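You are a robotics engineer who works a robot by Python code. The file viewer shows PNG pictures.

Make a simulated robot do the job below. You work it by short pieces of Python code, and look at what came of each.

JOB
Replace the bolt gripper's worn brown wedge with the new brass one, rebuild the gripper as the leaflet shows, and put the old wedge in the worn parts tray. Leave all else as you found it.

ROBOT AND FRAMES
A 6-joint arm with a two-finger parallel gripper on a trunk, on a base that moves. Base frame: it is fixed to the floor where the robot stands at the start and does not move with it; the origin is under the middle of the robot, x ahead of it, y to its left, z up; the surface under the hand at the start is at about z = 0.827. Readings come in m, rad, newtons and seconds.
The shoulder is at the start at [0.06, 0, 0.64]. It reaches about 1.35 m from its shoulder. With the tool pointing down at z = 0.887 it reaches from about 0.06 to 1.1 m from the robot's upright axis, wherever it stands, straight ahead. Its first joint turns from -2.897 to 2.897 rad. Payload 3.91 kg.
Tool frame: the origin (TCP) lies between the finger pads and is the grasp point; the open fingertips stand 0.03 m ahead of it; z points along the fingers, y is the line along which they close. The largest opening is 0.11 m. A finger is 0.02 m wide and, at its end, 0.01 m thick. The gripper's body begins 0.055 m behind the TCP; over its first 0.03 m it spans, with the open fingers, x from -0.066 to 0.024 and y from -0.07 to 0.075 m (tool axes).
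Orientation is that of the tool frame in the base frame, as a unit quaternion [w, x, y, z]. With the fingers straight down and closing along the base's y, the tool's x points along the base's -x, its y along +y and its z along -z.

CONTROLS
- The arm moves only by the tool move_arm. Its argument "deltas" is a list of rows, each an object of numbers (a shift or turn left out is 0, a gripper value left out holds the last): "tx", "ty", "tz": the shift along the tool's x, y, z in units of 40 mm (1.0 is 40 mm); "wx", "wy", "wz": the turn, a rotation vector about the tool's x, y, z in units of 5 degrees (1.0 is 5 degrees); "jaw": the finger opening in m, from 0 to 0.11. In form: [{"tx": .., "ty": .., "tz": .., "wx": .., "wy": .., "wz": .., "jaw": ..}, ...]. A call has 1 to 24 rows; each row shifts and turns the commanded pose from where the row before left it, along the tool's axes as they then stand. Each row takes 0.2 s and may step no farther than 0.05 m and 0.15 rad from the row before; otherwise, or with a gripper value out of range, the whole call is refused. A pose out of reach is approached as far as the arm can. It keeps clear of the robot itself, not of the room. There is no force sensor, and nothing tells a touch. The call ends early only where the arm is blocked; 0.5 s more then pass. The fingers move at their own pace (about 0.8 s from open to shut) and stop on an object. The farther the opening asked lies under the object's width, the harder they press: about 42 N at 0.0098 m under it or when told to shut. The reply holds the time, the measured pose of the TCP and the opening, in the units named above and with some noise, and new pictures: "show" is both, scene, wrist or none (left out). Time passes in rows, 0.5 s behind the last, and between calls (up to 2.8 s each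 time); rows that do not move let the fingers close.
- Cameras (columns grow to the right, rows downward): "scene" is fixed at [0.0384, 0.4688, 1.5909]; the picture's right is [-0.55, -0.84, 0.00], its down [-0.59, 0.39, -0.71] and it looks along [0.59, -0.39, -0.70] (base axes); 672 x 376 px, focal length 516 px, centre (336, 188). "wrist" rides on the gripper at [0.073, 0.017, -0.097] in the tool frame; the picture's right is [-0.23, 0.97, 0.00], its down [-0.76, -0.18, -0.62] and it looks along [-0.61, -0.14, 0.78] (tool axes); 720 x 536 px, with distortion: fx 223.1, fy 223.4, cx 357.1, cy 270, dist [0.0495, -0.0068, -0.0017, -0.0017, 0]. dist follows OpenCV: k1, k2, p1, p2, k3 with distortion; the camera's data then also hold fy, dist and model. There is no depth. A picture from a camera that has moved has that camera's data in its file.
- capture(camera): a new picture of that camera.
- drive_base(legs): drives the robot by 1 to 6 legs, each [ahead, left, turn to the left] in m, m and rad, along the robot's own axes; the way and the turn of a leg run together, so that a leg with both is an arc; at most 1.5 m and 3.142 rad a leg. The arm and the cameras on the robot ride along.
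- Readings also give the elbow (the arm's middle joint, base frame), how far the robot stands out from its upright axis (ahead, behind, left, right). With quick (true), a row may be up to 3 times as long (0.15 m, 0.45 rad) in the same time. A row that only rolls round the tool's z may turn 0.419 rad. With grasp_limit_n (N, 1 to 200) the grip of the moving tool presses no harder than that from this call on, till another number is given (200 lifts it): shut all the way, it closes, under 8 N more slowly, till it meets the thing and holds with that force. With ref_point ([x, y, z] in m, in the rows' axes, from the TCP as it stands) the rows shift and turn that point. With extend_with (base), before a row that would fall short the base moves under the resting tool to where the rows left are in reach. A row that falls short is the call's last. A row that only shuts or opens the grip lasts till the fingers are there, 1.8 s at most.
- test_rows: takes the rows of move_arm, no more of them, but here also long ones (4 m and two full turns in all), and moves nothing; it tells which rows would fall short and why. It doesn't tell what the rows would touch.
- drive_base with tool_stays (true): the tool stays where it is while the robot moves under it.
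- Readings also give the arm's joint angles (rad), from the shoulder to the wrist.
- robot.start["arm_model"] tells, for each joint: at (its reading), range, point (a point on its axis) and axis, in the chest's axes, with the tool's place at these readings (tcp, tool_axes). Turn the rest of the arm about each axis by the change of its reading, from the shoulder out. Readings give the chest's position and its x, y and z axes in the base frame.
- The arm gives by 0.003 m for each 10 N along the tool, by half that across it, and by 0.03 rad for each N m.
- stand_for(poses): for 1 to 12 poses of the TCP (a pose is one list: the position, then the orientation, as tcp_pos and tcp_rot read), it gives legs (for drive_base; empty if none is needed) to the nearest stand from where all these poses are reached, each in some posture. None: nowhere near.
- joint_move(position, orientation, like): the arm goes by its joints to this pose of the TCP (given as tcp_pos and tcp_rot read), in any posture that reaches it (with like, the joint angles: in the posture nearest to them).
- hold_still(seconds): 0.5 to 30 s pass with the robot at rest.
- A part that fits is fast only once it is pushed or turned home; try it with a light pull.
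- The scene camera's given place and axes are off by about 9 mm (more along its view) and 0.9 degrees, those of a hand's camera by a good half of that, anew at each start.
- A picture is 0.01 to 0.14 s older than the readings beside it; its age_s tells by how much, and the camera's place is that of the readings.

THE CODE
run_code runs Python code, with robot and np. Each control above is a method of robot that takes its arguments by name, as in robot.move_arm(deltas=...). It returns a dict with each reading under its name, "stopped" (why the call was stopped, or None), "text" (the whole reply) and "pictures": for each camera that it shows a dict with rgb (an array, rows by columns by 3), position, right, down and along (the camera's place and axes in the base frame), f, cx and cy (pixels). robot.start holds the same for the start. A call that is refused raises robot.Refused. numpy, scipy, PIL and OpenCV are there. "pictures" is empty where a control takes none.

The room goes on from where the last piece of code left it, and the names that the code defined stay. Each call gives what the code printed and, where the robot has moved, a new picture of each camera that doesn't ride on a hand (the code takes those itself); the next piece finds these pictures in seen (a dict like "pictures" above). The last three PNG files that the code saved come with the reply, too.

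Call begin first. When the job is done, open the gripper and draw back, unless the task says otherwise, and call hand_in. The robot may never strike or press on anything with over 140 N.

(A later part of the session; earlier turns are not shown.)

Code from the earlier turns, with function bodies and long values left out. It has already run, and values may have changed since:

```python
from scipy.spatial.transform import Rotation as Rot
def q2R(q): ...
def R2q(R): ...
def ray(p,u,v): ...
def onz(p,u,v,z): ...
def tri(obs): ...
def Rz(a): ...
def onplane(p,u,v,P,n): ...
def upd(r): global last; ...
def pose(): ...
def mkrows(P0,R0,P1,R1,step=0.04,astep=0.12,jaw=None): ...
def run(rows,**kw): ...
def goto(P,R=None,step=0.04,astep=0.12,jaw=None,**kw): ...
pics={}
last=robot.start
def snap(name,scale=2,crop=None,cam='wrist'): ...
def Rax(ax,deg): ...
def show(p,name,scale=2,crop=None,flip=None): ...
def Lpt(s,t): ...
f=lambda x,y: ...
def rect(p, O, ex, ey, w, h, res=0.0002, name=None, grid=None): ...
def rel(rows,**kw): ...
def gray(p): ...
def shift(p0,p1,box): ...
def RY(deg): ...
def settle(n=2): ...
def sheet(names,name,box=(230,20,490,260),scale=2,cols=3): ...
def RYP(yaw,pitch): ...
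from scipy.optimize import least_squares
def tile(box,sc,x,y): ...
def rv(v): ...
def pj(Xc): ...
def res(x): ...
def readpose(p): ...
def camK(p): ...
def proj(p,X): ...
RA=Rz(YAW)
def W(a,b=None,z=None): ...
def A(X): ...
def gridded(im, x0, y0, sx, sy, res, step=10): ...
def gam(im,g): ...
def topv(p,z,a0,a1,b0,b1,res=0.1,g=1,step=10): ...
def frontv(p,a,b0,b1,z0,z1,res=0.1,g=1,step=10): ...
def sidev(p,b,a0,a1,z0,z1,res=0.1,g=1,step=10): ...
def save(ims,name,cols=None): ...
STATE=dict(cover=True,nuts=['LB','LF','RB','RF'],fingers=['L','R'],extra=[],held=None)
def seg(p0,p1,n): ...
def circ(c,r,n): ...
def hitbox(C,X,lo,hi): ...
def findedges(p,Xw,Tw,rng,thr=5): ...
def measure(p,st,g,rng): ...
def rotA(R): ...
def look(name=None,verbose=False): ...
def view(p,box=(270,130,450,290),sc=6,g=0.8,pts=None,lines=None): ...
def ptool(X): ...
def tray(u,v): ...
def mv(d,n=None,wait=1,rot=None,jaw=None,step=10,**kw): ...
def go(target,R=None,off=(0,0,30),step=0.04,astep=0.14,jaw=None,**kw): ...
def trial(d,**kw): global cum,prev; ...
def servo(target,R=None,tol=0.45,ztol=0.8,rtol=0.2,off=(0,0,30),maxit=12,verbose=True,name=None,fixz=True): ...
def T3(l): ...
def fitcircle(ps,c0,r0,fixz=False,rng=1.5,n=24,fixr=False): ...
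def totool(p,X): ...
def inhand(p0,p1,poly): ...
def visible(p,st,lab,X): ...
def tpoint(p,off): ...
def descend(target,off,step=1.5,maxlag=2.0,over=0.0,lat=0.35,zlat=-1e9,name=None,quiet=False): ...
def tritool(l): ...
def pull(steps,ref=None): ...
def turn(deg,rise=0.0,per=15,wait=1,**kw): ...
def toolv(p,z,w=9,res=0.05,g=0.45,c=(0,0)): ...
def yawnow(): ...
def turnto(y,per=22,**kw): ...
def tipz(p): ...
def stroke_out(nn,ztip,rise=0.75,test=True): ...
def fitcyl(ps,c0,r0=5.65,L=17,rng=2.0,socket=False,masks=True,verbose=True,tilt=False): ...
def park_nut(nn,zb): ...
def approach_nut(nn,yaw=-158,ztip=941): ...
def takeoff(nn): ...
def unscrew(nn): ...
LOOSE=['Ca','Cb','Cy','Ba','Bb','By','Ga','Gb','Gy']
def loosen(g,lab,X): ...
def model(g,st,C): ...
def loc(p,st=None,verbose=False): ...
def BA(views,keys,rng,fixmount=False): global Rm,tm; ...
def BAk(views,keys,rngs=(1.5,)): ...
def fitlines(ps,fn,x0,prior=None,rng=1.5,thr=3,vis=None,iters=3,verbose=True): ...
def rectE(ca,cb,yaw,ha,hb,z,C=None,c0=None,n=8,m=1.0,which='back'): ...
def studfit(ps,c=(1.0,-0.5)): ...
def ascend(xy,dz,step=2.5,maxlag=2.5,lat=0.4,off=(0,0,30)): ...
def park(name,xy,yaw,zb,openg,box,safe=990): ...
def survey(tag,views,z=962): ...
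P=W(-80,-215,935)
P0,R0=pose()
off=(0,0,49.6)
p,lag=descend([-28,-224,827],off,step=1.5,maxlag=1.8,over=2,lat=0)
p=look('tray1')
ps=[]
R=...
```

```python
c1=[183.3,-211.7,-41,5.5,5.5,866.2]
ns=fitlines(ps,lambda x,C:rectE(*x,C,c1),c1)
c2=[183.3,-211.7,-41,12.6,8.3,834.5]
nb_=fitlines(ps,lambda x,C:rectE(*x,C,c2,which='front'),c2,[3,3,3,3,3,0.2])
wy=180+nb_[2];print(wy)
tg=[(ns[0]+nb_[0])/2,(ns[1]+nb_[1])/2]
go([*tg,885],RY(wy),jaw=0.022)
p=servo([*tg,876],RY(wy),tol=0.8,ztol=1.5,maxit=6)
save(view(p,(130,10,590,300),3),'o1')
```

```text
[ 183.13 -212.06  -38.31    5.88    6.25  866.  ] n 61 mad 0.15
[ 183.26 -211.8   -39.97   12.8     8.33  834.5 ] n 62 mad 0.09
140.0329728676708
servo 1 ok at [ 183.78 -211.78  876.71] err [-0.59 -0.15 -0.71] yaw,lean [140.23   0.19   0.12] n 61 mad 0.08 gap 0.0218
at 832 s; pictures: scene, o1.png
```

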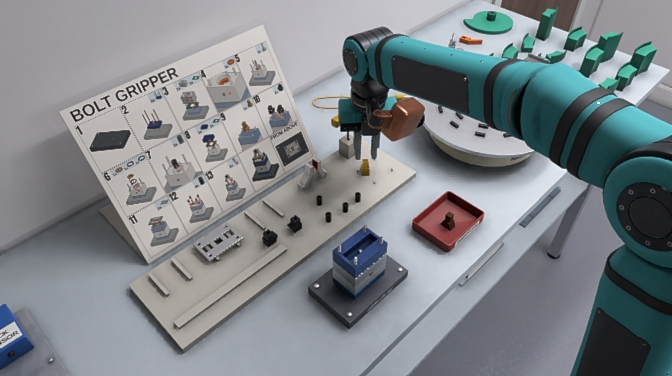

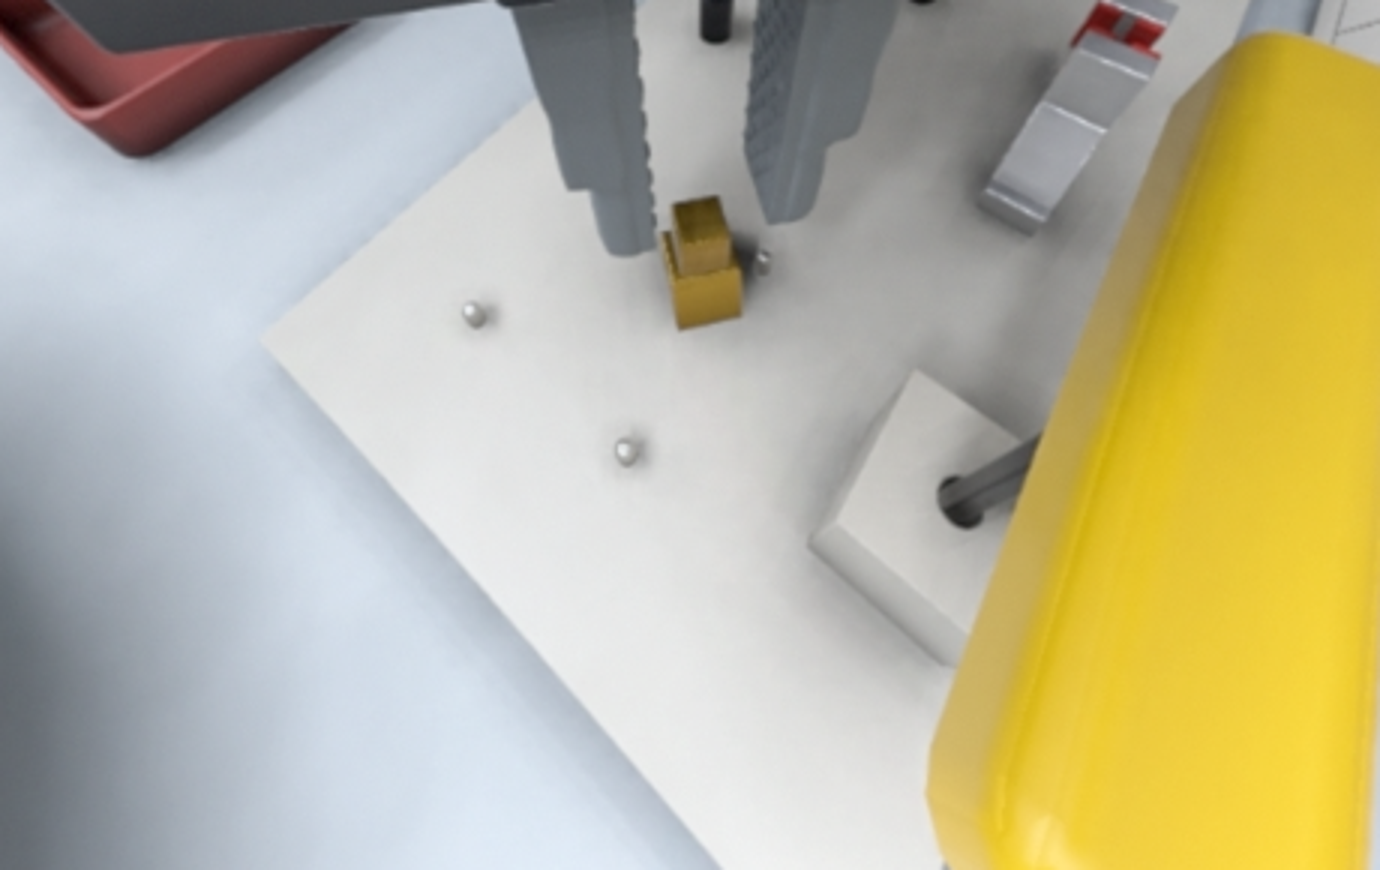

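```python
p,lag=descend([*tg,856],(0,0,30),step=5,maxlag=2.5,lat=0.4)
p=servo([*tg,855.5],RY(wy),tol=0.45,ztol=0.8,name='nw_open')
run([{'jaw':0.016}]*2+[{'jaw':0.0}]*3);pg=look('nw_grip',True);print(tipz(pg))
offW=totool(pg,[*tg,834.5]);print(offW)
STATE['held']=([-15,-11,15],[15,11,53])
mv([0,0,10],step=4);mv([0,0,30],step=10,wait=2);pu=look('nw_up',True)
save([view(q,(300,150,420,270),5,0.8) for q in (p,pg,pu)],'o1')
```

```text
182.4,-211.3,871.9(+0.2) | 183.6,-211.2,867.6(+0.9) | 182.6,-210.3,861.7(-0.1) | 182.7,-211.3,856.1(-0.6) | 182.9,-212.2,855.9(-0.1) lean [140.16   0.2    0.09] n 36 sd [0.37 0.1  0.3 ]
servo 0 ok at [ 182.88 -212.25  855.94] err [ 0.32  0.32 -0.44] yaw,lean [140.16   0.2    0.09] n 37 mad 0.15 gap 0.0218
loc n 38 mad 0.11 sd [0.33 0.11 0.34] corr [ 0.26  0.47 -0.52 -0.56 -0.71 -0.37] loose [ 1.25 -0.71 -0.07  0.99 -0.64 -0.13  0.65 -0.6   0.  ]
TCP [ 182.32 -212.04  885.94] yaw,lean [139.74   0.18   0.16] gap 0.0108
[ 182.4161 -211.9583  855.9423]
[ 0.5631 -0.4345 51.4447]
loc n 78 mad 0.09 sd [0.14 0.11 0.14] corr [-0.12  0.12  0.19 -0.74 -0.1   0.17] loose [ 1.25 -0.71 -0.07  0.99 -0.64 -0.13  0.65 -0.6   0.  ]
TCP [ 183.84 -212.59  925.18] yaw,lean [139.71   0.13   0.17] gap 0.0108
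at 839 s; pictures: scene, o1.png
```

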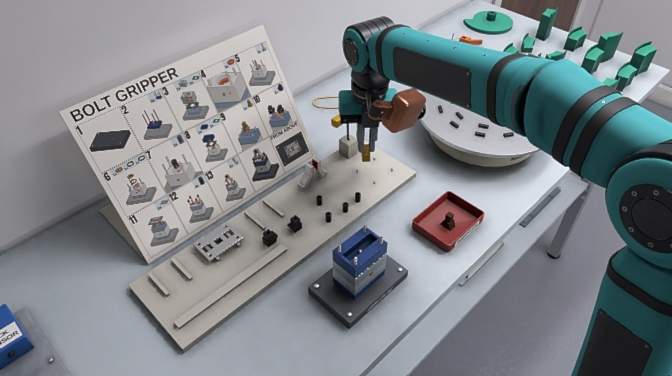

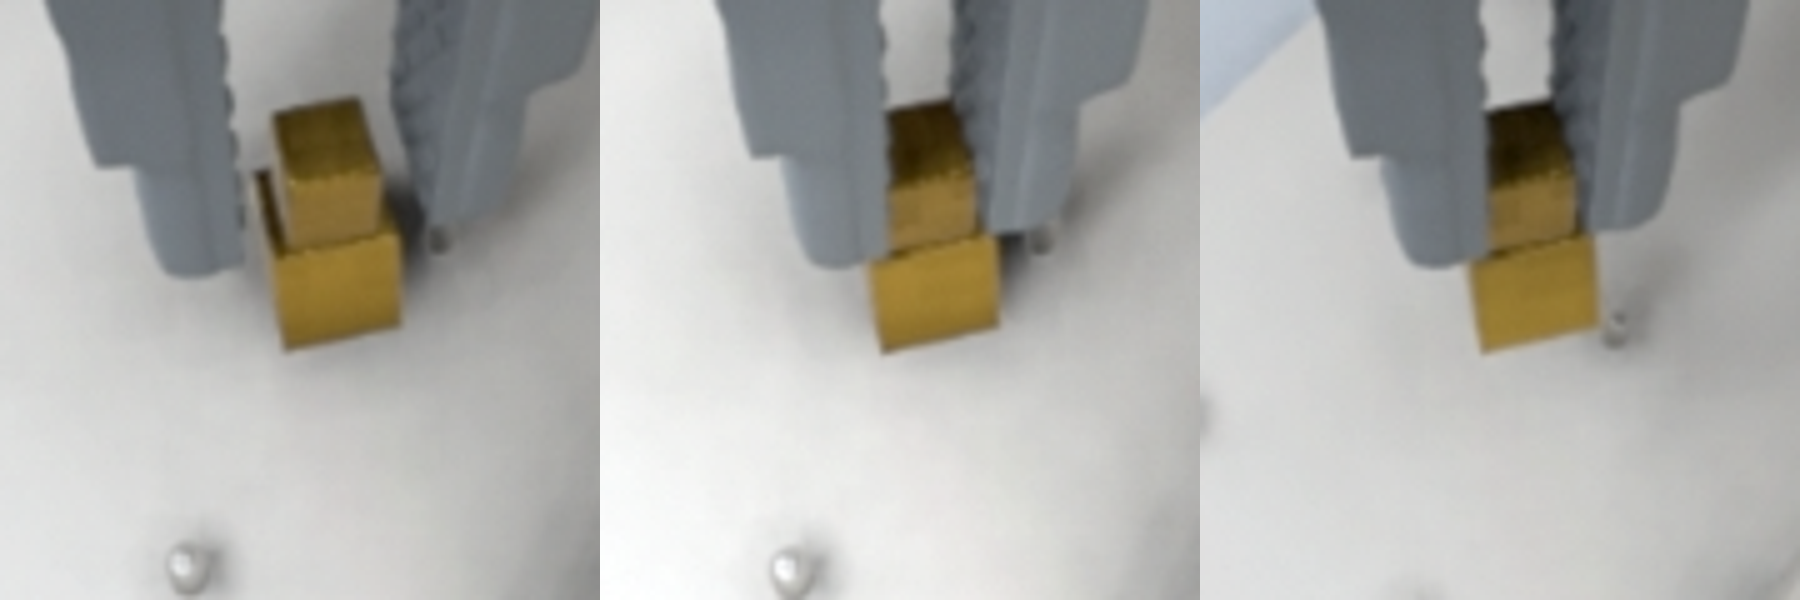

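```python
def fittool(ps,fn,x0,prior,rng=2.0,thr=3,verbose=True):
    x=np.array(x0,float);x0=x.copy();prior=np.array(prior,float)
    def S(x): E=fn(x);return np.vstack([e[0] for e in E]),np.vstack([e[1] for e in E])
    for it in range(4):
        X,T=S(x);M=[]
        for p in ps:
            P,R=p['T'];M.append(findedges(p,P+X@R.T/1000,T@R.T,rng if it<2 else 1.2,thr=thr))
        def F(y):
            uv=ptool(S(y)[0]);return np.concatenate([((uv-q)*n).sum(1)[ok] for q,n,ok,b in M]+[(y-x0)/prior*0.3])
        s=least_squares(F,x,loss='cauchy',f_scale=0.25,diff_step=1e-7,jac=lambda y:np.array([(F(y+1e-3*e)-F(y))/1e-3 for e in np.eye(len(y))]).T);x=s.x
    if verbose: print(x.round(2),'n',len(s.fun)-len(x),'mad %.2f'%np.median(np.abs(s.fun)))
    return x
def wedgeE(x):
    cx,cy,zb,hw=x
    return [seg([cx+12.8,cy-7,zb],[cx+12.8,cy+7,zb],10)]+[seg([cx+12.4,cy+s_*hw,zb-1],[cx+8.6,cy+s_*hw,zb-11],8) for s_ in(-1,1)]
print('old',totool(pics['w_grip'],[1.15,-0.65,910.5]));fittool([pics['w_up'],pics['e0']],wedgeE,[0,0,49.6,8.3],[2,2,0.05,1])
xw=fittool([pu,pg],wedgeE,[0.5,0,51.45,8.3],[2,2,0.05,1])
P=tipz(look());go([P[0],P[1],1000],step=0.03)
go([60,-60,1000],RY(90))
ps=[]
for i,t in enumerate([(0,0),(0,55),(-25,80)]):
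    go([*t,975],RY(90));settle();ps.append(look(f'e{i+2}'))
BAk(['e2','e3','e4'],LOOSE[3:6])
c0=[1.2,-0.6,0,9,33.1]
slot=fitlines(ps,lambda x,C:rectE(*x,926.25,C,c0,n=20,which='front'),c0)
print(fitcircle([ps[1],ps[2],pics['e0'],pics['e1']],[1.1,-0.7,910.5],5.5))
save([topv(q,910.5,-15,15,-20,20,0.07,0.8,5) for q in ps]+[topv(q,915,-15,15,-20,20,0.07,0.8,5) for q in ps],'o1',3)
```

```text
old [ 0.0981 -0.1728 49.6511]
[-0.13  0.37 49.6   8.64] n 52 mad 0.08
[ 0.16  0.2  51.45  8.51] n 52 mad 0.09
n 470 mad 0.127 ds mean [ 0.22 -0.19  0.08  0.38  0.16  0.02] sd [0.31 0.61 0.46 0.24 0.35 0.4 ]
{'Ba': 0.69, 'Bb': -0.59, 'By': -0.33} [0.1  0.15 0.11]
[ 1.02 -0.44 -0.51  9.18 32.94] n 69 mad 0.09
(array([  1.07,  -0.72, 909.07,   5.75]), np.float64(0.17))
at 847 s; pictures: scene, o1.png
```

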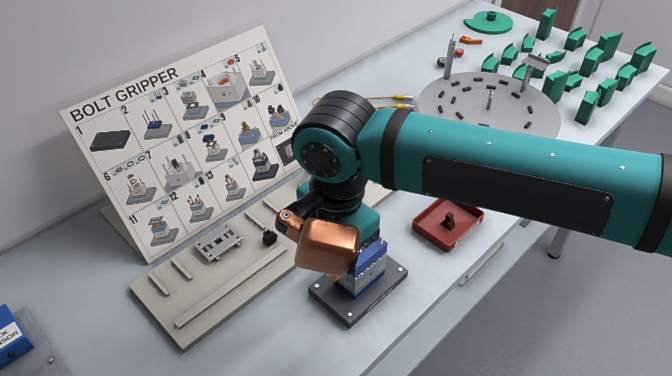

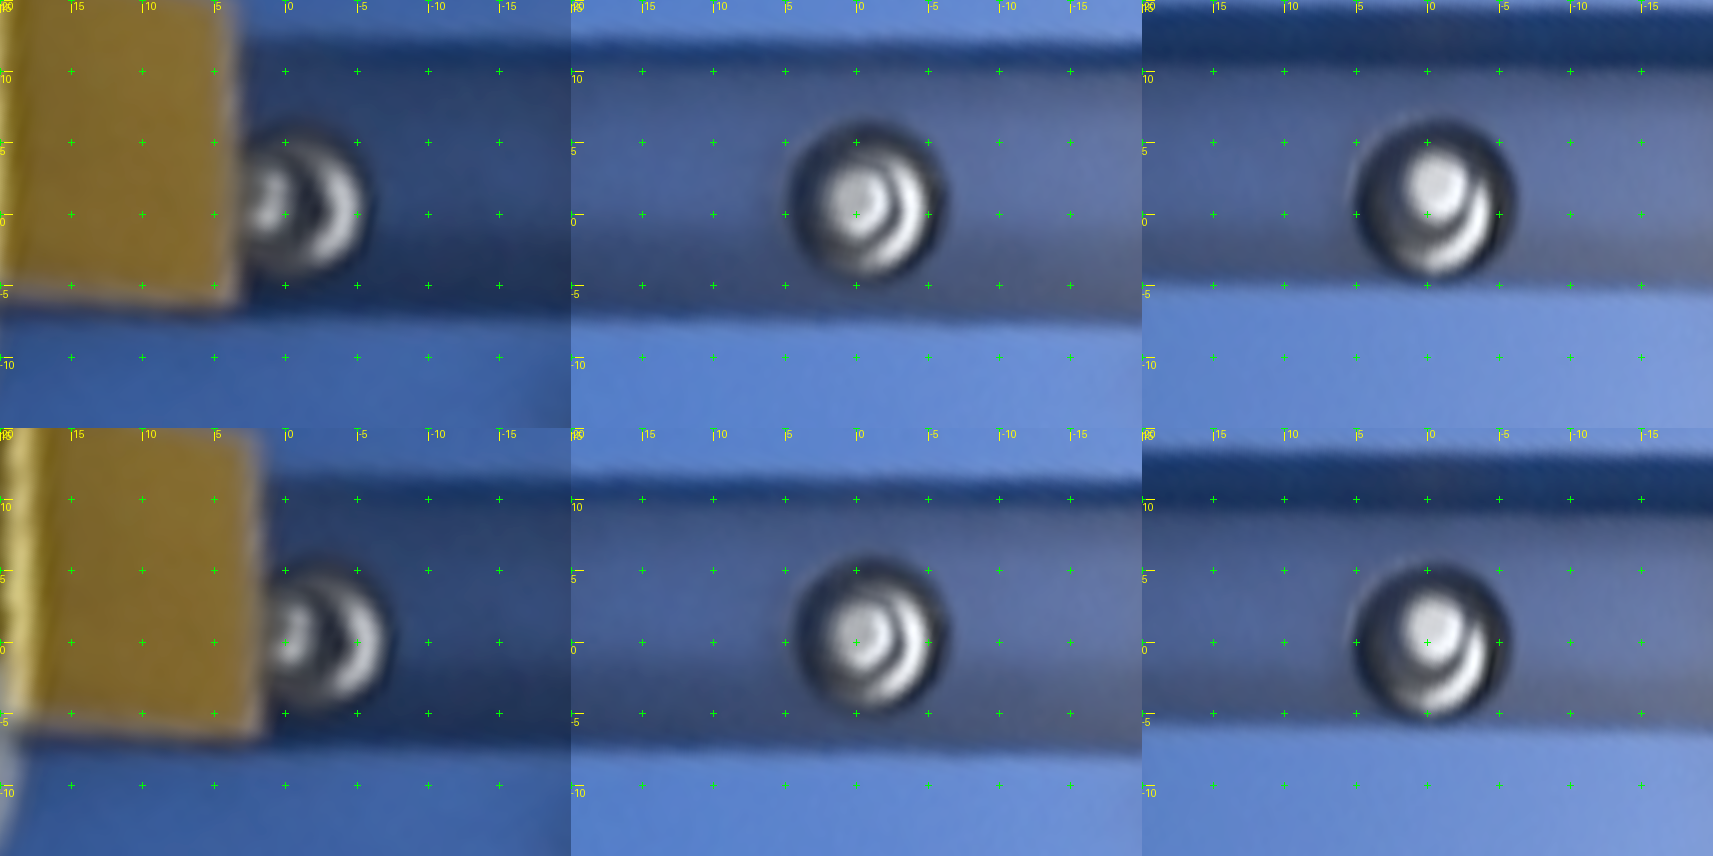

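```python
offW=np.array([0.35,0,51.45]);tg=[0.9,-0.5]
go([*tg,945],RY(89.6),off=offW,step=0.03);go([*tg,932],RY(89.6),off=offW,step=0.01)
p=servo([*tg,929],RY(89.6),off=offW,tol=0.3,ztol=0.8)
p,lag=descend([*tg,910.5],offW,step=1.5,maxlag=2.2,over=1.0)
save(view(p,(300,150,420,270),6,0.8),'o1')
```

```text
servo 12 NOT OK at [  1.32  -0.49 928.39] err [-0.42 -0.01  0.61] yaw,lean [89.6  -0.01 -0.1 ] n 171 mad 0.08 gap 0.0108
1.0,-0.3,927.2(+0.3) | 1.3,0.5,925.8(+0.4) | 0.9,-0.9,923.9(-0.0) | 0.7,-0.9,922.7(+0.3) | 0.9,-0.1,921.3(+0.4) | 1.2,-0.8,920.1(+0.7) | 0.7,-0.8,917.7(-0.2) | 0.7,-0.7,916.6(+0.2) | 1.6,-1.3,915.0(+0.1) | 1.5,-0.4,913.6(+0.2) | 1.0,-0.4,912.4(+0.5) | 1.3,-0.9,910.9(+0.5) | 0.6,-0.6,910.7(+1.2) lean [89.6   0.07 -0.06] n 214 sd [0.11 0.12 0.17]
at 867 s; pictures: scene, o1.png
```

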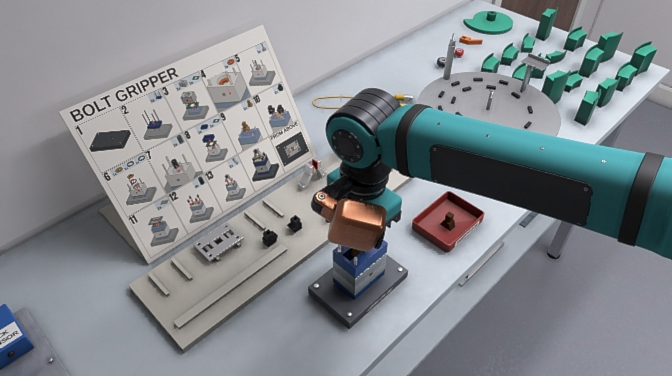

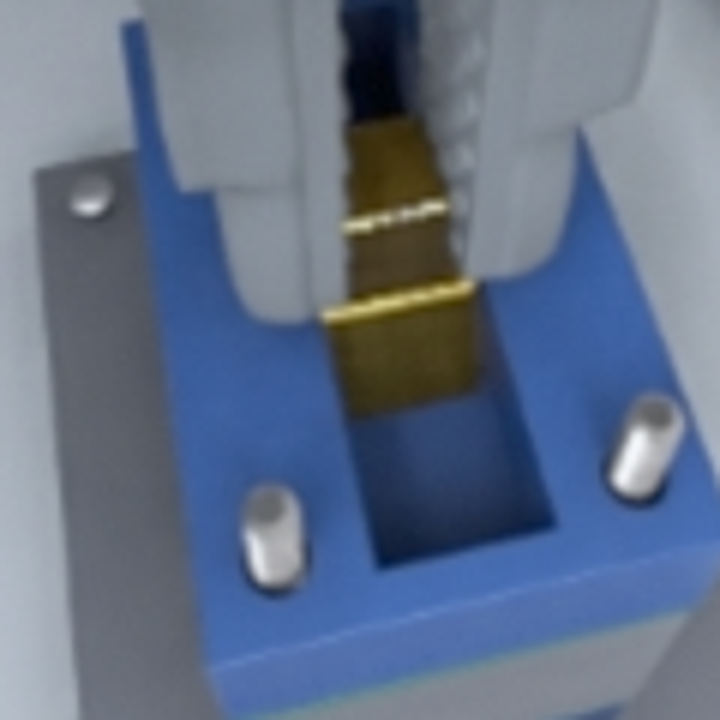

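```python
mv([0,0,-2],wait=2);p=look();print(tpoint(p,offW))
mv([0,0,2.6],wait=2);p=look();print(tpoint(p,offW))
run([{'jaw':0.015}]*2+[{'jaw':0.024}]*2);STATE['held']=None
STATE['extra']['jaws']=([-10,-10,926],[11,10,943])
mv([0,0,30],step=8);run([{'jaw':0.06}]*2)
ps=survey('s',[(90,0),(90,50),(0,20),(-90,50),(-90,0)])
c1=[1.0,-0.7,0,6,6,942.2]
stem=fitlines(ps,lambda x,C:rectE(*x,C,c1),c1)
c0=[1.0,-0.6,0,9,33.1]
slot=fitlines(ps,lambda x,C:rectE(*x,926.25,C,c0,n=20,which='front'),c0)
save([topv(q,926.25,-32,32,-44,44,0.14,0.7) for q in ps],'o1',3)
```

```text
[  0.6716  -0.5429 910.7313]
[  0.6153  -0.5409 910.7267]
n 900 mad 0.127 ds mean [ 0.16  0.06  0.18  0.11  0.25 -0.21] sd [0.23 0.19 0.54 0.21 0.2  0.11]
{'Ba': 0.71, 'Bb': -0.57, 'By': -0.34, 'Ga': 0.56, 'Gb': -0.52, 'Gy': -0.2} [0.07 0.08 0.07 0.3  0.29 0.49]
[  0.64  -0.64  -0.49   5.96   5.71 941.5 ] n 73 mad 0.11
[ 0.95 -0.42 -0.62  9.03 32.99] n 135 mad 0.11
at 882 s; pictures: scene, o1.png
```

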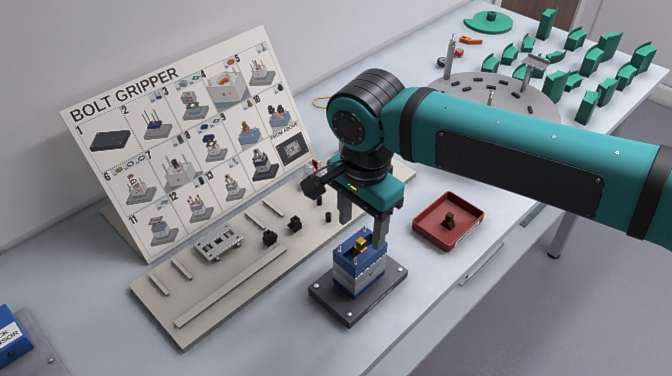

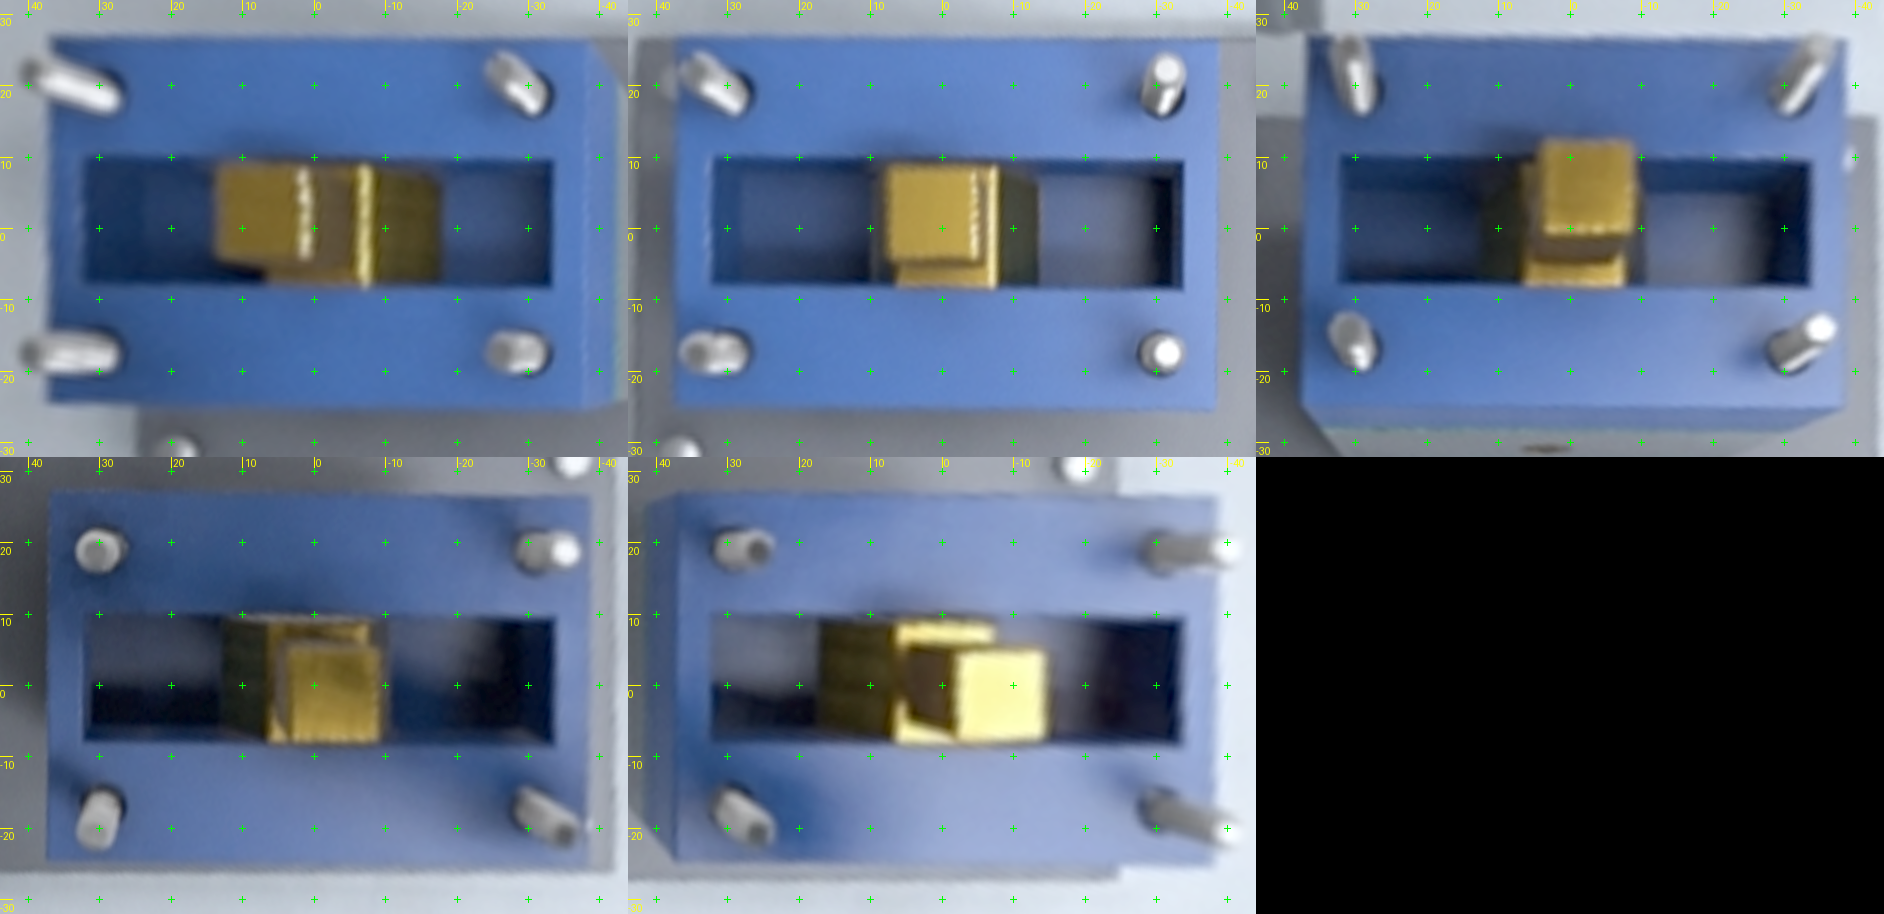

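```python
def jawE(x):
    cx,cy,zb,hw,L=x   # cx: post centre, L: outer face from it
    X,T=circ([cx,cy,zb-27.6],3.25,16)
    return [seg([cx+L,cy-7,zb],[cx+L,cy+7,zb],10),(X,T)]+[seg([cx+L,cy+s_*hw,zb-2],[cx+L,cy+s_*hw,zb-13],8) for s_ in(-1,1)]
print(totool(pics['jL_grip'],[1.37,22.2,938.34]),totool(pics['jR_grip'],[1.08,-23.72,938.4]))
xL0=fittool([pics['jL_up'],pics['jL_park_grip']],jawE,[7.3,0,47.5,8.4,8.8],[2,2,0.05,1,2])
xR0=fittool([pics['jR_up'],pics['jR_park_grip']],jawE,[8,0,47.5,8.4,8.8],[2,2,0.05,1,2])
def fetch_jaw(nm,yaw):
    pg0=pics[nm+'_park_grip'];t0=tipz(pg0);s_=1 if yaw<0 else -1
    P=tipz(look());go([P[0],P[1],985],step=0.035);go([t0[0],t0[1],985],RY(yaw),jaw=0.024)
    go([t0[0],t0[1],880],RY(yaw),step=0.03);settle();pa=look()
    c=[t0[0],t0[1]+s_*7.6,862.2]
    x,_=fitcircle([pa,pics[nm+'_park_up']],c,3.25,fixz=True);print('hole',x)
    c1=[x[0],x[1],0,7,7,862.2];y=fitlines([pa,pics[nm+'_park_up']],lambda x,C:rectE(*x,C,c1),c1,[2,2,3,0.2,0.2,0.05])
    tg=[x[0],x[1]-s_*7.8]
    servo([*tg,870],RY(yaw),tol=0.8,ztol=1.5,maxit=5)
    mv([0,0,-17],step=5)
    p=servo([*tg,852.3],RY(yaw),tol=0.5,ztol=0.6,name=nm+'_re_open')
    run([{'jaw':0.018}]*2+[{'jaw':0.0}]*3);pg=look(nm+'_re_grip');zb=totool(pg,[*tg,834.5])[2];print(tipz(pg),zb,pg['gap'])
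    STATE['held']=([-12,-11,18],[19,11,52]);STATE['extra'].pop(nm)
    mv([0,0,10],step=4);mv([0,0,25],step=10,wait=2);pu=look(nm+'_re_up')
    xx=fittool([pu,pg],jawE,[7.8,0,zb,8.4,8.8],[2,2,0.05,1,2])
    return xx,p,pg,pu
xL,*pp=fetch_jaw('jL',-90)
save([view(q,(300,150,420,270),5,0.6,pts=ptool(np.vstack([e[0] for e in jawE(xL)])) if i==2 else None) for i,q in enumerate(pp)],'o1')
```

```text
[ 7.2827 -0.5166 19.7622] [ 7.9961 -0.0426 20.562 ]
[ 6.98  0.11 47.5   8.28  9.26] n 78 mad 0.12
[ 7.97  0.35 47.5   8.45  8.53] n 66 mad 0.11
hole [175.53  56.33 862.2    3.34]
[175.83  56.51  -0.36   7.     7.   862.2 ] n 32 mad 0.04
servo 4 ok at [175.91  48.6  869.96] err [-0.38 -0.07  0.04] yaw,lean [-89.88   0.04   0.13] n 85 mad 0.11 gap 0.0238
servo 0 ok at [175.81  48.73 852.24] err [-0.28 -0.2   0.06] yaw,lean [-89.88   0.05   0.1 ] n 68 mad 0.09 gap 0.0238
[175.7264  49.0419 852.3747] 47.87538073042295 0.0132
[ 7.44  0.06 47.87  8.38  9.25] n 80 mad 0.13
at 895 s; pictures: scene, o1.png
```

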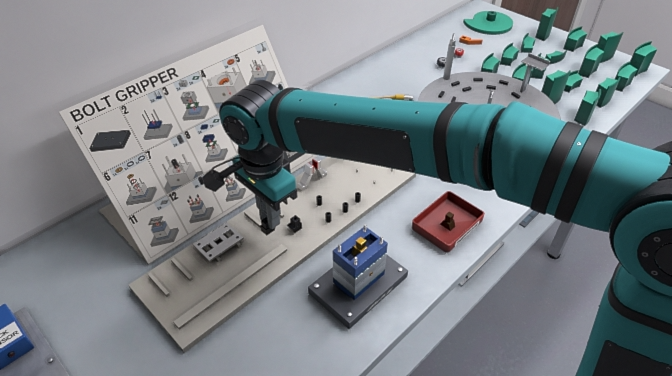

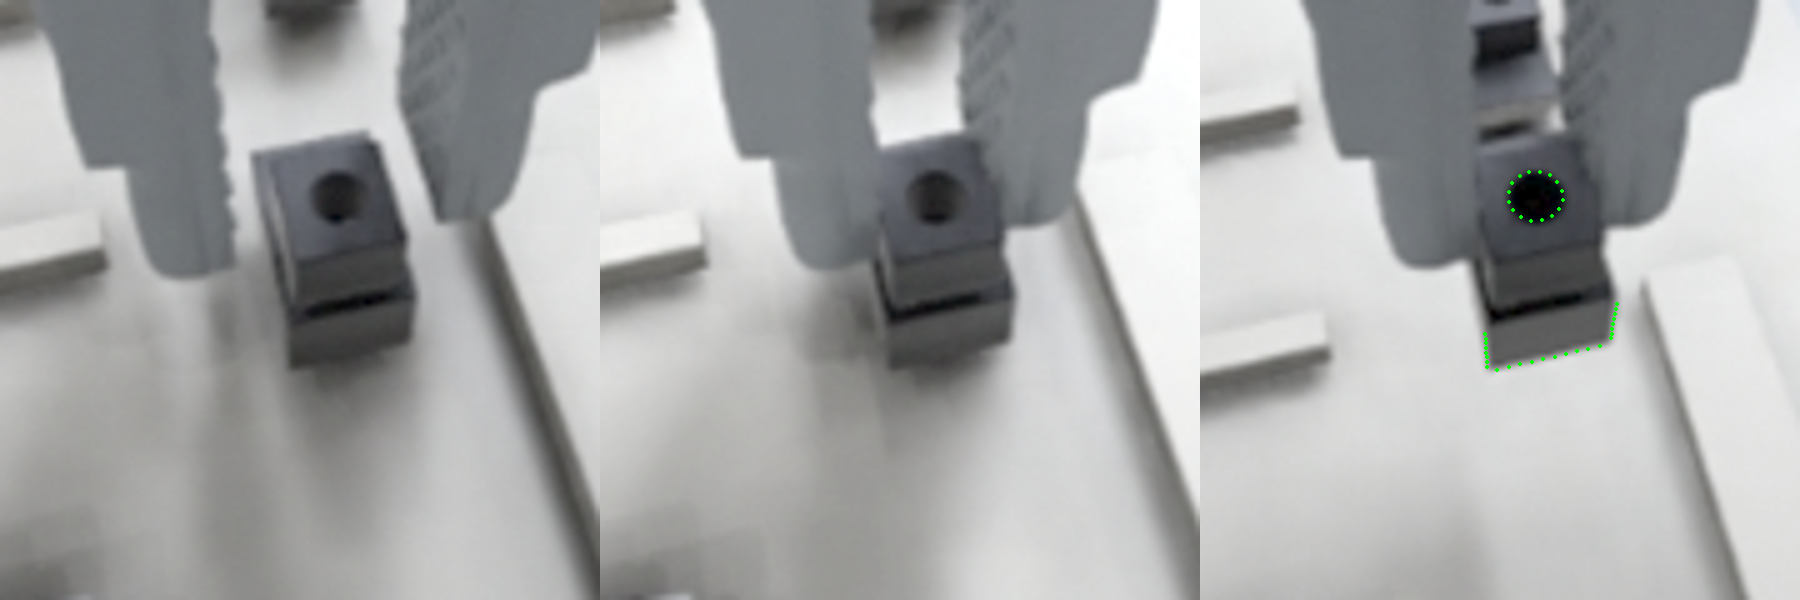

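```python
def carry(xy,z,R,off,safe=1000):
    P=tipz(look());go([P[0],P[1],max(P[2],safe)],step=0.03)
    y=rotA(R)[0]
    go([*xy,z+25],R if abs(y-yawnow())<120 else None,off=off)
    if abs(y-yawnow())>2: turnto(y)
    go([*xy,z+3],R,off=off,step=0.012)
off=np.array([7.55,0,47.87]);tg=[1.17,22.4]
carry(tg,930,RY(-90.5),off)
p=servo([*tg,928.8],RY(-90.5),off=off,tol=0.35,ztol=0.8,maxit=8)
p,lag=descend([*tg,910.5],off,step=1.5,maxlag=2.2,over=1.0)
save(view(p,(300,150,420,270),6,0.7),'o1')
```

```text
servo 7 ok at [  1.21  22.68 928.69] err [-0.04 -0.28  0.11] yaw,lean [-90.4   -0.08   0.06] n 179 mad 0.11 gap 0.0132
0.8,22.7,927.2(+0.0) | 1.1,23.5,926.3(+0.6) | 1.2,23.4,926.0(+1.8) | 1.2,23.5,925.9(+3.2) | LAG lean [-90.42   0.12   0.28] n 181 sd [0.12 0.19 0.19]
at 906 s; pictures: scene, o1.png
```

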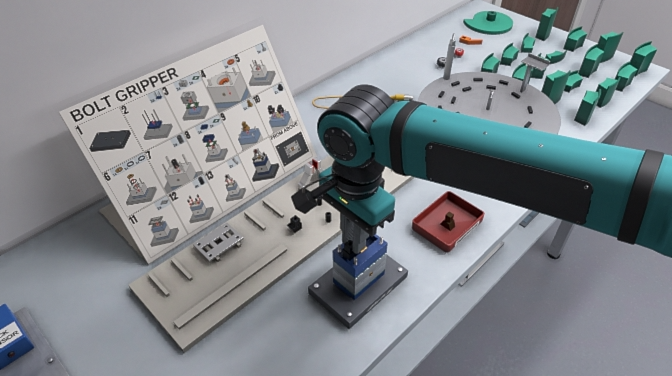

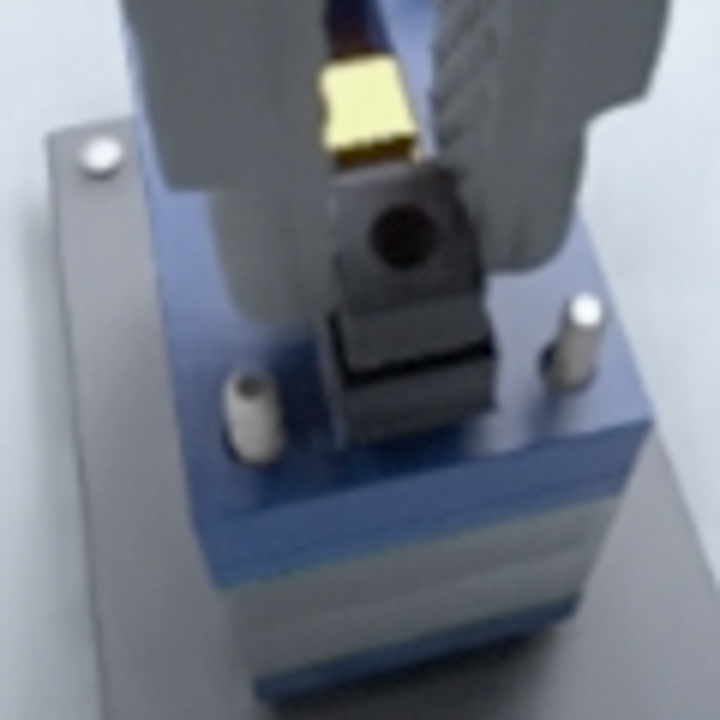

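```python
mv([0,0,4.8],wait=2)
tg=[1.17,21.9]
p=servo([*tg,927.6],RY(-90.5),off=off,tol=0.4,ztol=0.7,maxit=8)
p,lag=descend([*tg,910.5],off,step=1.5,maxlag=1.7,over=1.0)
print(fittool([p],jawE,[7.44,0,47.87,8.4,9.25],[2,2,0.05,1,2]))
save(view(p,(300,150,420,270),6,0.7),'o1')
```

```text
servo 1 ok at [  1.22  22.   927.16] err [-0.05 -0.1   0.44] yaw,lean [-90.46  -0.     0.04] n 180 mad 0.15 gap 0.0132
0.9,21.7,926.2(+0.5) | 1.2,21.0,924.0(-0.2) | 1.0,21.9,922.5(-0.2) | 1.3,21.2,921.0(-0.2) | 1.1,22.1,919.7(+0.0) | 1.3,21.4,918.3(+0.2) | 1.6,22.7,916.1(-0.5) | 1.1,21.4,914.8(-0.4) | 1.6,22.2,913.6(-0.1) | 1.6,21.5,912.2(+0.0) | 1.2,21.7,911.0(+0.4) | 0.8,21.7,910.1(+0.6) lean [-90.42  -0.04   0.08] n 173 sd [0.11 0.18 0.2 ]
[ 7.55  0.03 47.87  8.73  9.85] n 34 mad 0.11
[ 7.547   0.0276 47.8683  8.7291  9.8534]
at 916 s; pictures: scene, o1.png
```

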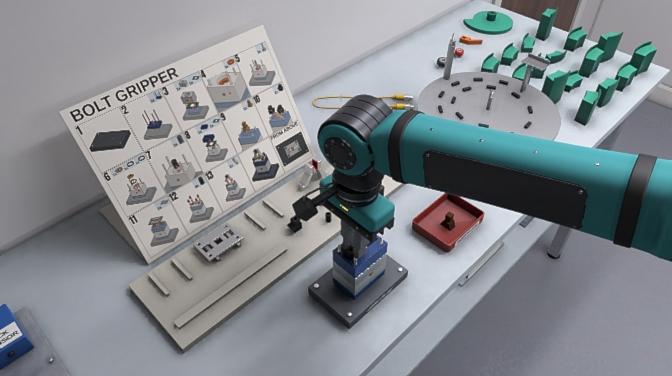

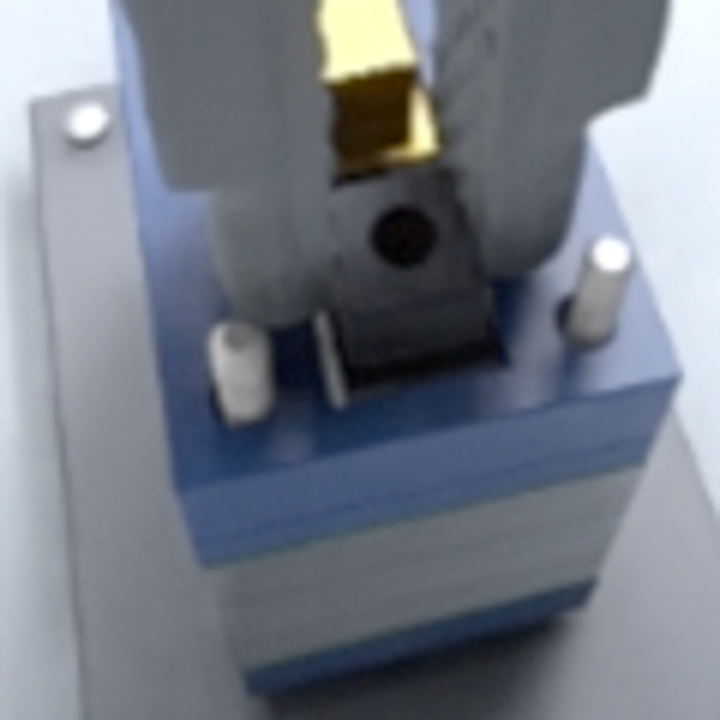

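```python
mv([0.2,0.7,-0.8],wait=2);p=look();print(tpoint(p,off))
mv([0,0,1.0],wait=2);p=look();print(tpoint(p,off))
run([{'jaw':0.017}]*2+[{'jaw':0.02}]*2);STATE['held']=None
STATE['extra']['jaws']=([-10,-10,926],[11,34,943])
out,lag=ascend([1.2,14.8],16,step=4,maxlag=3)
p=look();print(fitcircle([p],[1.1,22.3,938.3],3.25,fixz=True))
xR,*pp=fetch_jaw('jR',90)
save([view(p,(300,150,420,270),4,0.7)]+[view(q,(300,150,420,270),4,0.6,pts=ptool(np.vstack([e[0] for e in jawE(xR)])) if i==2 else None) for i,q in enumerate(pp)],'o1')
```

```text
[  1.005   22.0909 910.1214]
[  0.6957  22.2012 910.0997]
0.6,14.7,931.9(-0.1) | 1.1,14.6,937.1(-1.3) | 0.8,14.9,940.7(-0.9) | 1.8,14.8,944.6(-0.8) gap 0.0204
(array([  0.67,  22.69, 938.3 ,   3.36]), np.float64(0.08))
hole [166.84  -2.19 862.2    3.18]
[166.93  -2.43  -0.06   7.     7.58 862.2 ] n 32 mad 0.10
servo 5 NOT OK at [ 70.56   5.97 980.75] err [  96.28   -0.36 -110.75] yaw,lean [-164.68   -0.37    0.86] n 115 mad 0.13 gap 0.0243
servo 12 NOT OK at [ 76.8   -2.87 957.65] err [  90.04    8.48 -105.35] yaw,lean [-166.87   -0.24    2.77] n 108 mad 0.12 gap 0.0243
[ 76.5022  -3.2645 957.2685] 152.63318092863017 0.0
[  7.72  -1.61 152.63   8.4    8.8 ] n 10 mad 0.08
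at 938 s; pictures: scene, o1.png
```

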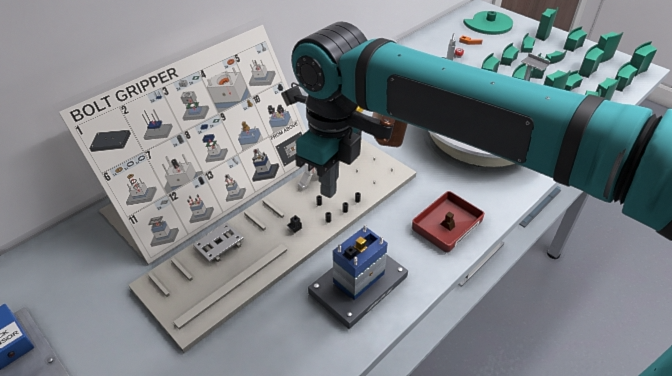

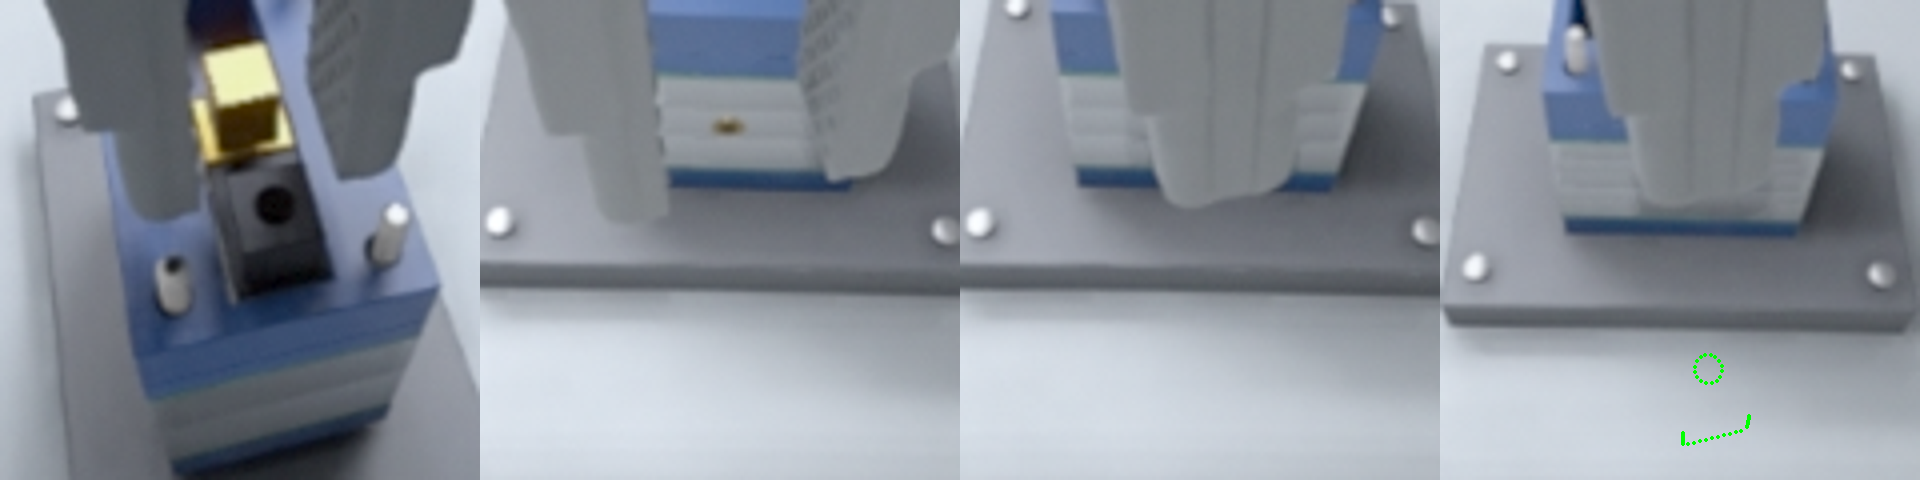

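```python
print(last['text'])
STATE['held']=None;STATE['extra']['jR']=([158,-16,835],[182,18,866])
def go(target,R=None,off=(0,0,30),step=0.04,astep=0.14,jaw=None,**kw):
    P0,R0=pose();R=R0 if R is None else R
    if abs(rotA(R)[0]-yawnow())>150 and R is not R0:
        y=rotA(R)[0];turnto(y-np.sign(y-yawnow())*90);P0,R0=pose()
    P=W(target)-R@np.array(off,float)/1000
    r=run(mkrows(P0,R0,P,R,step,astep,jaw)+[{'tx':0}],**kw)
    e=np.linalg.norm(pose()[0]-P)*1000;er=np.degrees(Rot.from_matrix(pose()[1]@R.T).magnitude())
    assert e<9 and er<4,('go fell short',e,er,r['text'])
    return r
_servo=servo
def servo(target,R=None,off=(0,0,30),**kw):
    P,R0=pose();assert np.linalg.norm(A(P+R0@np.array(off)/1000)-target)<30 and (R is None or Rot.from_matrix(R0@R.T).magnitude()<0.1),'far off'
    return _servo(target,R,off=off,**kw)
run([{'jaw':0.024}]*3)
turn(80,per=15);turnto(0);go([120,0,1000],RY(0));turnto(90);servo([120,0,1000],RY(90),tol=2,ztol=2,maxit=5)
print(last['text'])
```

```text
time_s: 938.0
tcp_pos: [0.537, 0.1613, 1.0218]
tcp_rot: [-0.024, 0.977, 0.212, -0.002]
finger_gap: 0.0
joint angles: [-0.307, -0.161, 0.0, 1.824, 0.049, 1.475, 3.016]
elbow: [0.0116, -0.0158, 1.2312]
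joints allow a turn about the tool's z of: [0.0, -5.934]
robot x, y, heading: [0.0018, 0.0018, -0.002]
stands out: [0.636, 0.305, 0.305, 0.305]
chest position: [0.0616, 0.0009, 0.6389]
chest axes: [[1.0, 0.0, -0.0022], [0.0, 1.0, -0.0004], [0.0022, 0.0004, 1.0]]
servo 0 ok at [ 119.86    1.32 1001.16] err [ 0.14 -1.32 -1.16] yaw,lean [90.04 -0.15  0.19] n 234 mad 0.10 gap 0.0238
time_s: 945.0
tcp_pos: [0.576, 0.1746, 1.0314]
tcp_rot: [0.001, 0.775, -0.632, -0.003]
finger_gap: 0.0238
joint angles: [-0.325, -0.087, 0.0, 1.737, 0.003, 1.492, -1.449]
elbow: [0.0534, -0.004, 1.2352]
joints allow a turn about the tool's z of: [4.363, -1.571]
robot x, y, heading: [0.0018, 0.0018, -0.002]
stands out: [0.637, 0.305, 0.305, 0.305]
chest position: [0.0618, 0.001, 0.6389]
chest axes: [[1.0, 0.0, -0.0025], [0.0, 1.0, -0.0005], [0.0025, 0.0005, 1.0]]
at 945 s; pictures: scene
```

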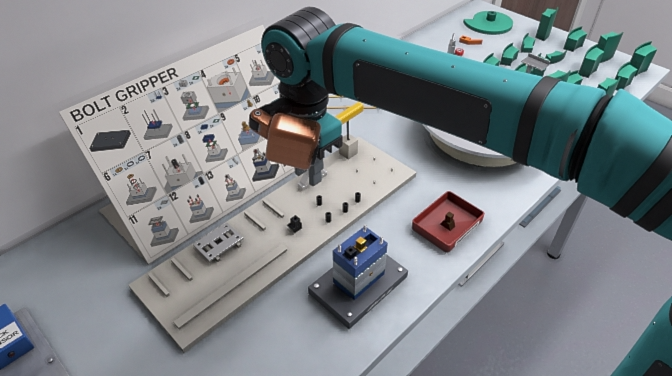

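```python
xR,*pp=fetch_jaw('jR',90)
save([view(q,(300,150,420,270),4,0.6,pts=ptool(np.vstack([e[0] for e in jawE(xR)])) if i==2 else None) for i,q in enumerate(pp)],'o1')
go([120,0,1000],RY(90))
ps=[]
for i,t in enumerate([(0,10),(0,45),(-20,60)]):
    go([*t,980],RY(90));settle();ps.append(look(f'e{i+5}'))
BAk(['e5','e6','e7'],LOOSE[3:6])
c0=[1.0,-0.5,0,9,33.05]
slot=fitlines(ps,lambda x,C:rectE(*x,926.25,C,c0,n=20,which='front'),c0,[2,2,2,0.1,0.1])
c1=[0.7,-0.7,0,5.9,5.9,942]
stem=fitlines(ps[1:],lambda x,C:rectE(*x,C,c1),c1,[2,2,2,.2,.2,.1])
save([topv(q,926.25,-32,32,-44,44,0.14,0.7) for q in ps],'o2',3)
```

```text
hole [166.94  -2.03 862.2    3.1 ]
[166.97  -1.97  -0.15   7.     7.   862.2 ] n 31 mad 0.09
servo 2 ok at [167.43   5.22 870.  ] err [-0.49  0.55 -0.  ] yaw,lean [89.87  0.19  0.13] n 120 mad 0.17 gap 0.0238
servo 4 ok at [166.68   5.92 852.65] err [ 0.26 -0.15 -0.35] yaw,lean [89.86  0.23  0.04] n 73 mad 0.09 gap 0.0238
[166.5459   5.9377 852.5337] 48.03483528626458 0.013
[ 7.59  0.3  48.03  8.39  8.63] n 73 mad 0.08
n 472 mad 0.108 ds mean [ 0.21 -0.12 -0.06 -0.12  0.09  0.18] sd [0.22 0.39 0.27 0.38 0.47 0.24]
{'Ba': 0.7, 'Bb': -0.68, 'By': -0.4} [0.1  0.11 0.1 ]
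[ 0.93 -0.43 -0.41  9.   33.05] n 73 mad 0.10
[  0.65  -0.97  -0.26   5.9    5.9  942.  ] n 32 mad 0.08
at 964 s; pictures: scene, o1.png, o2.png
```

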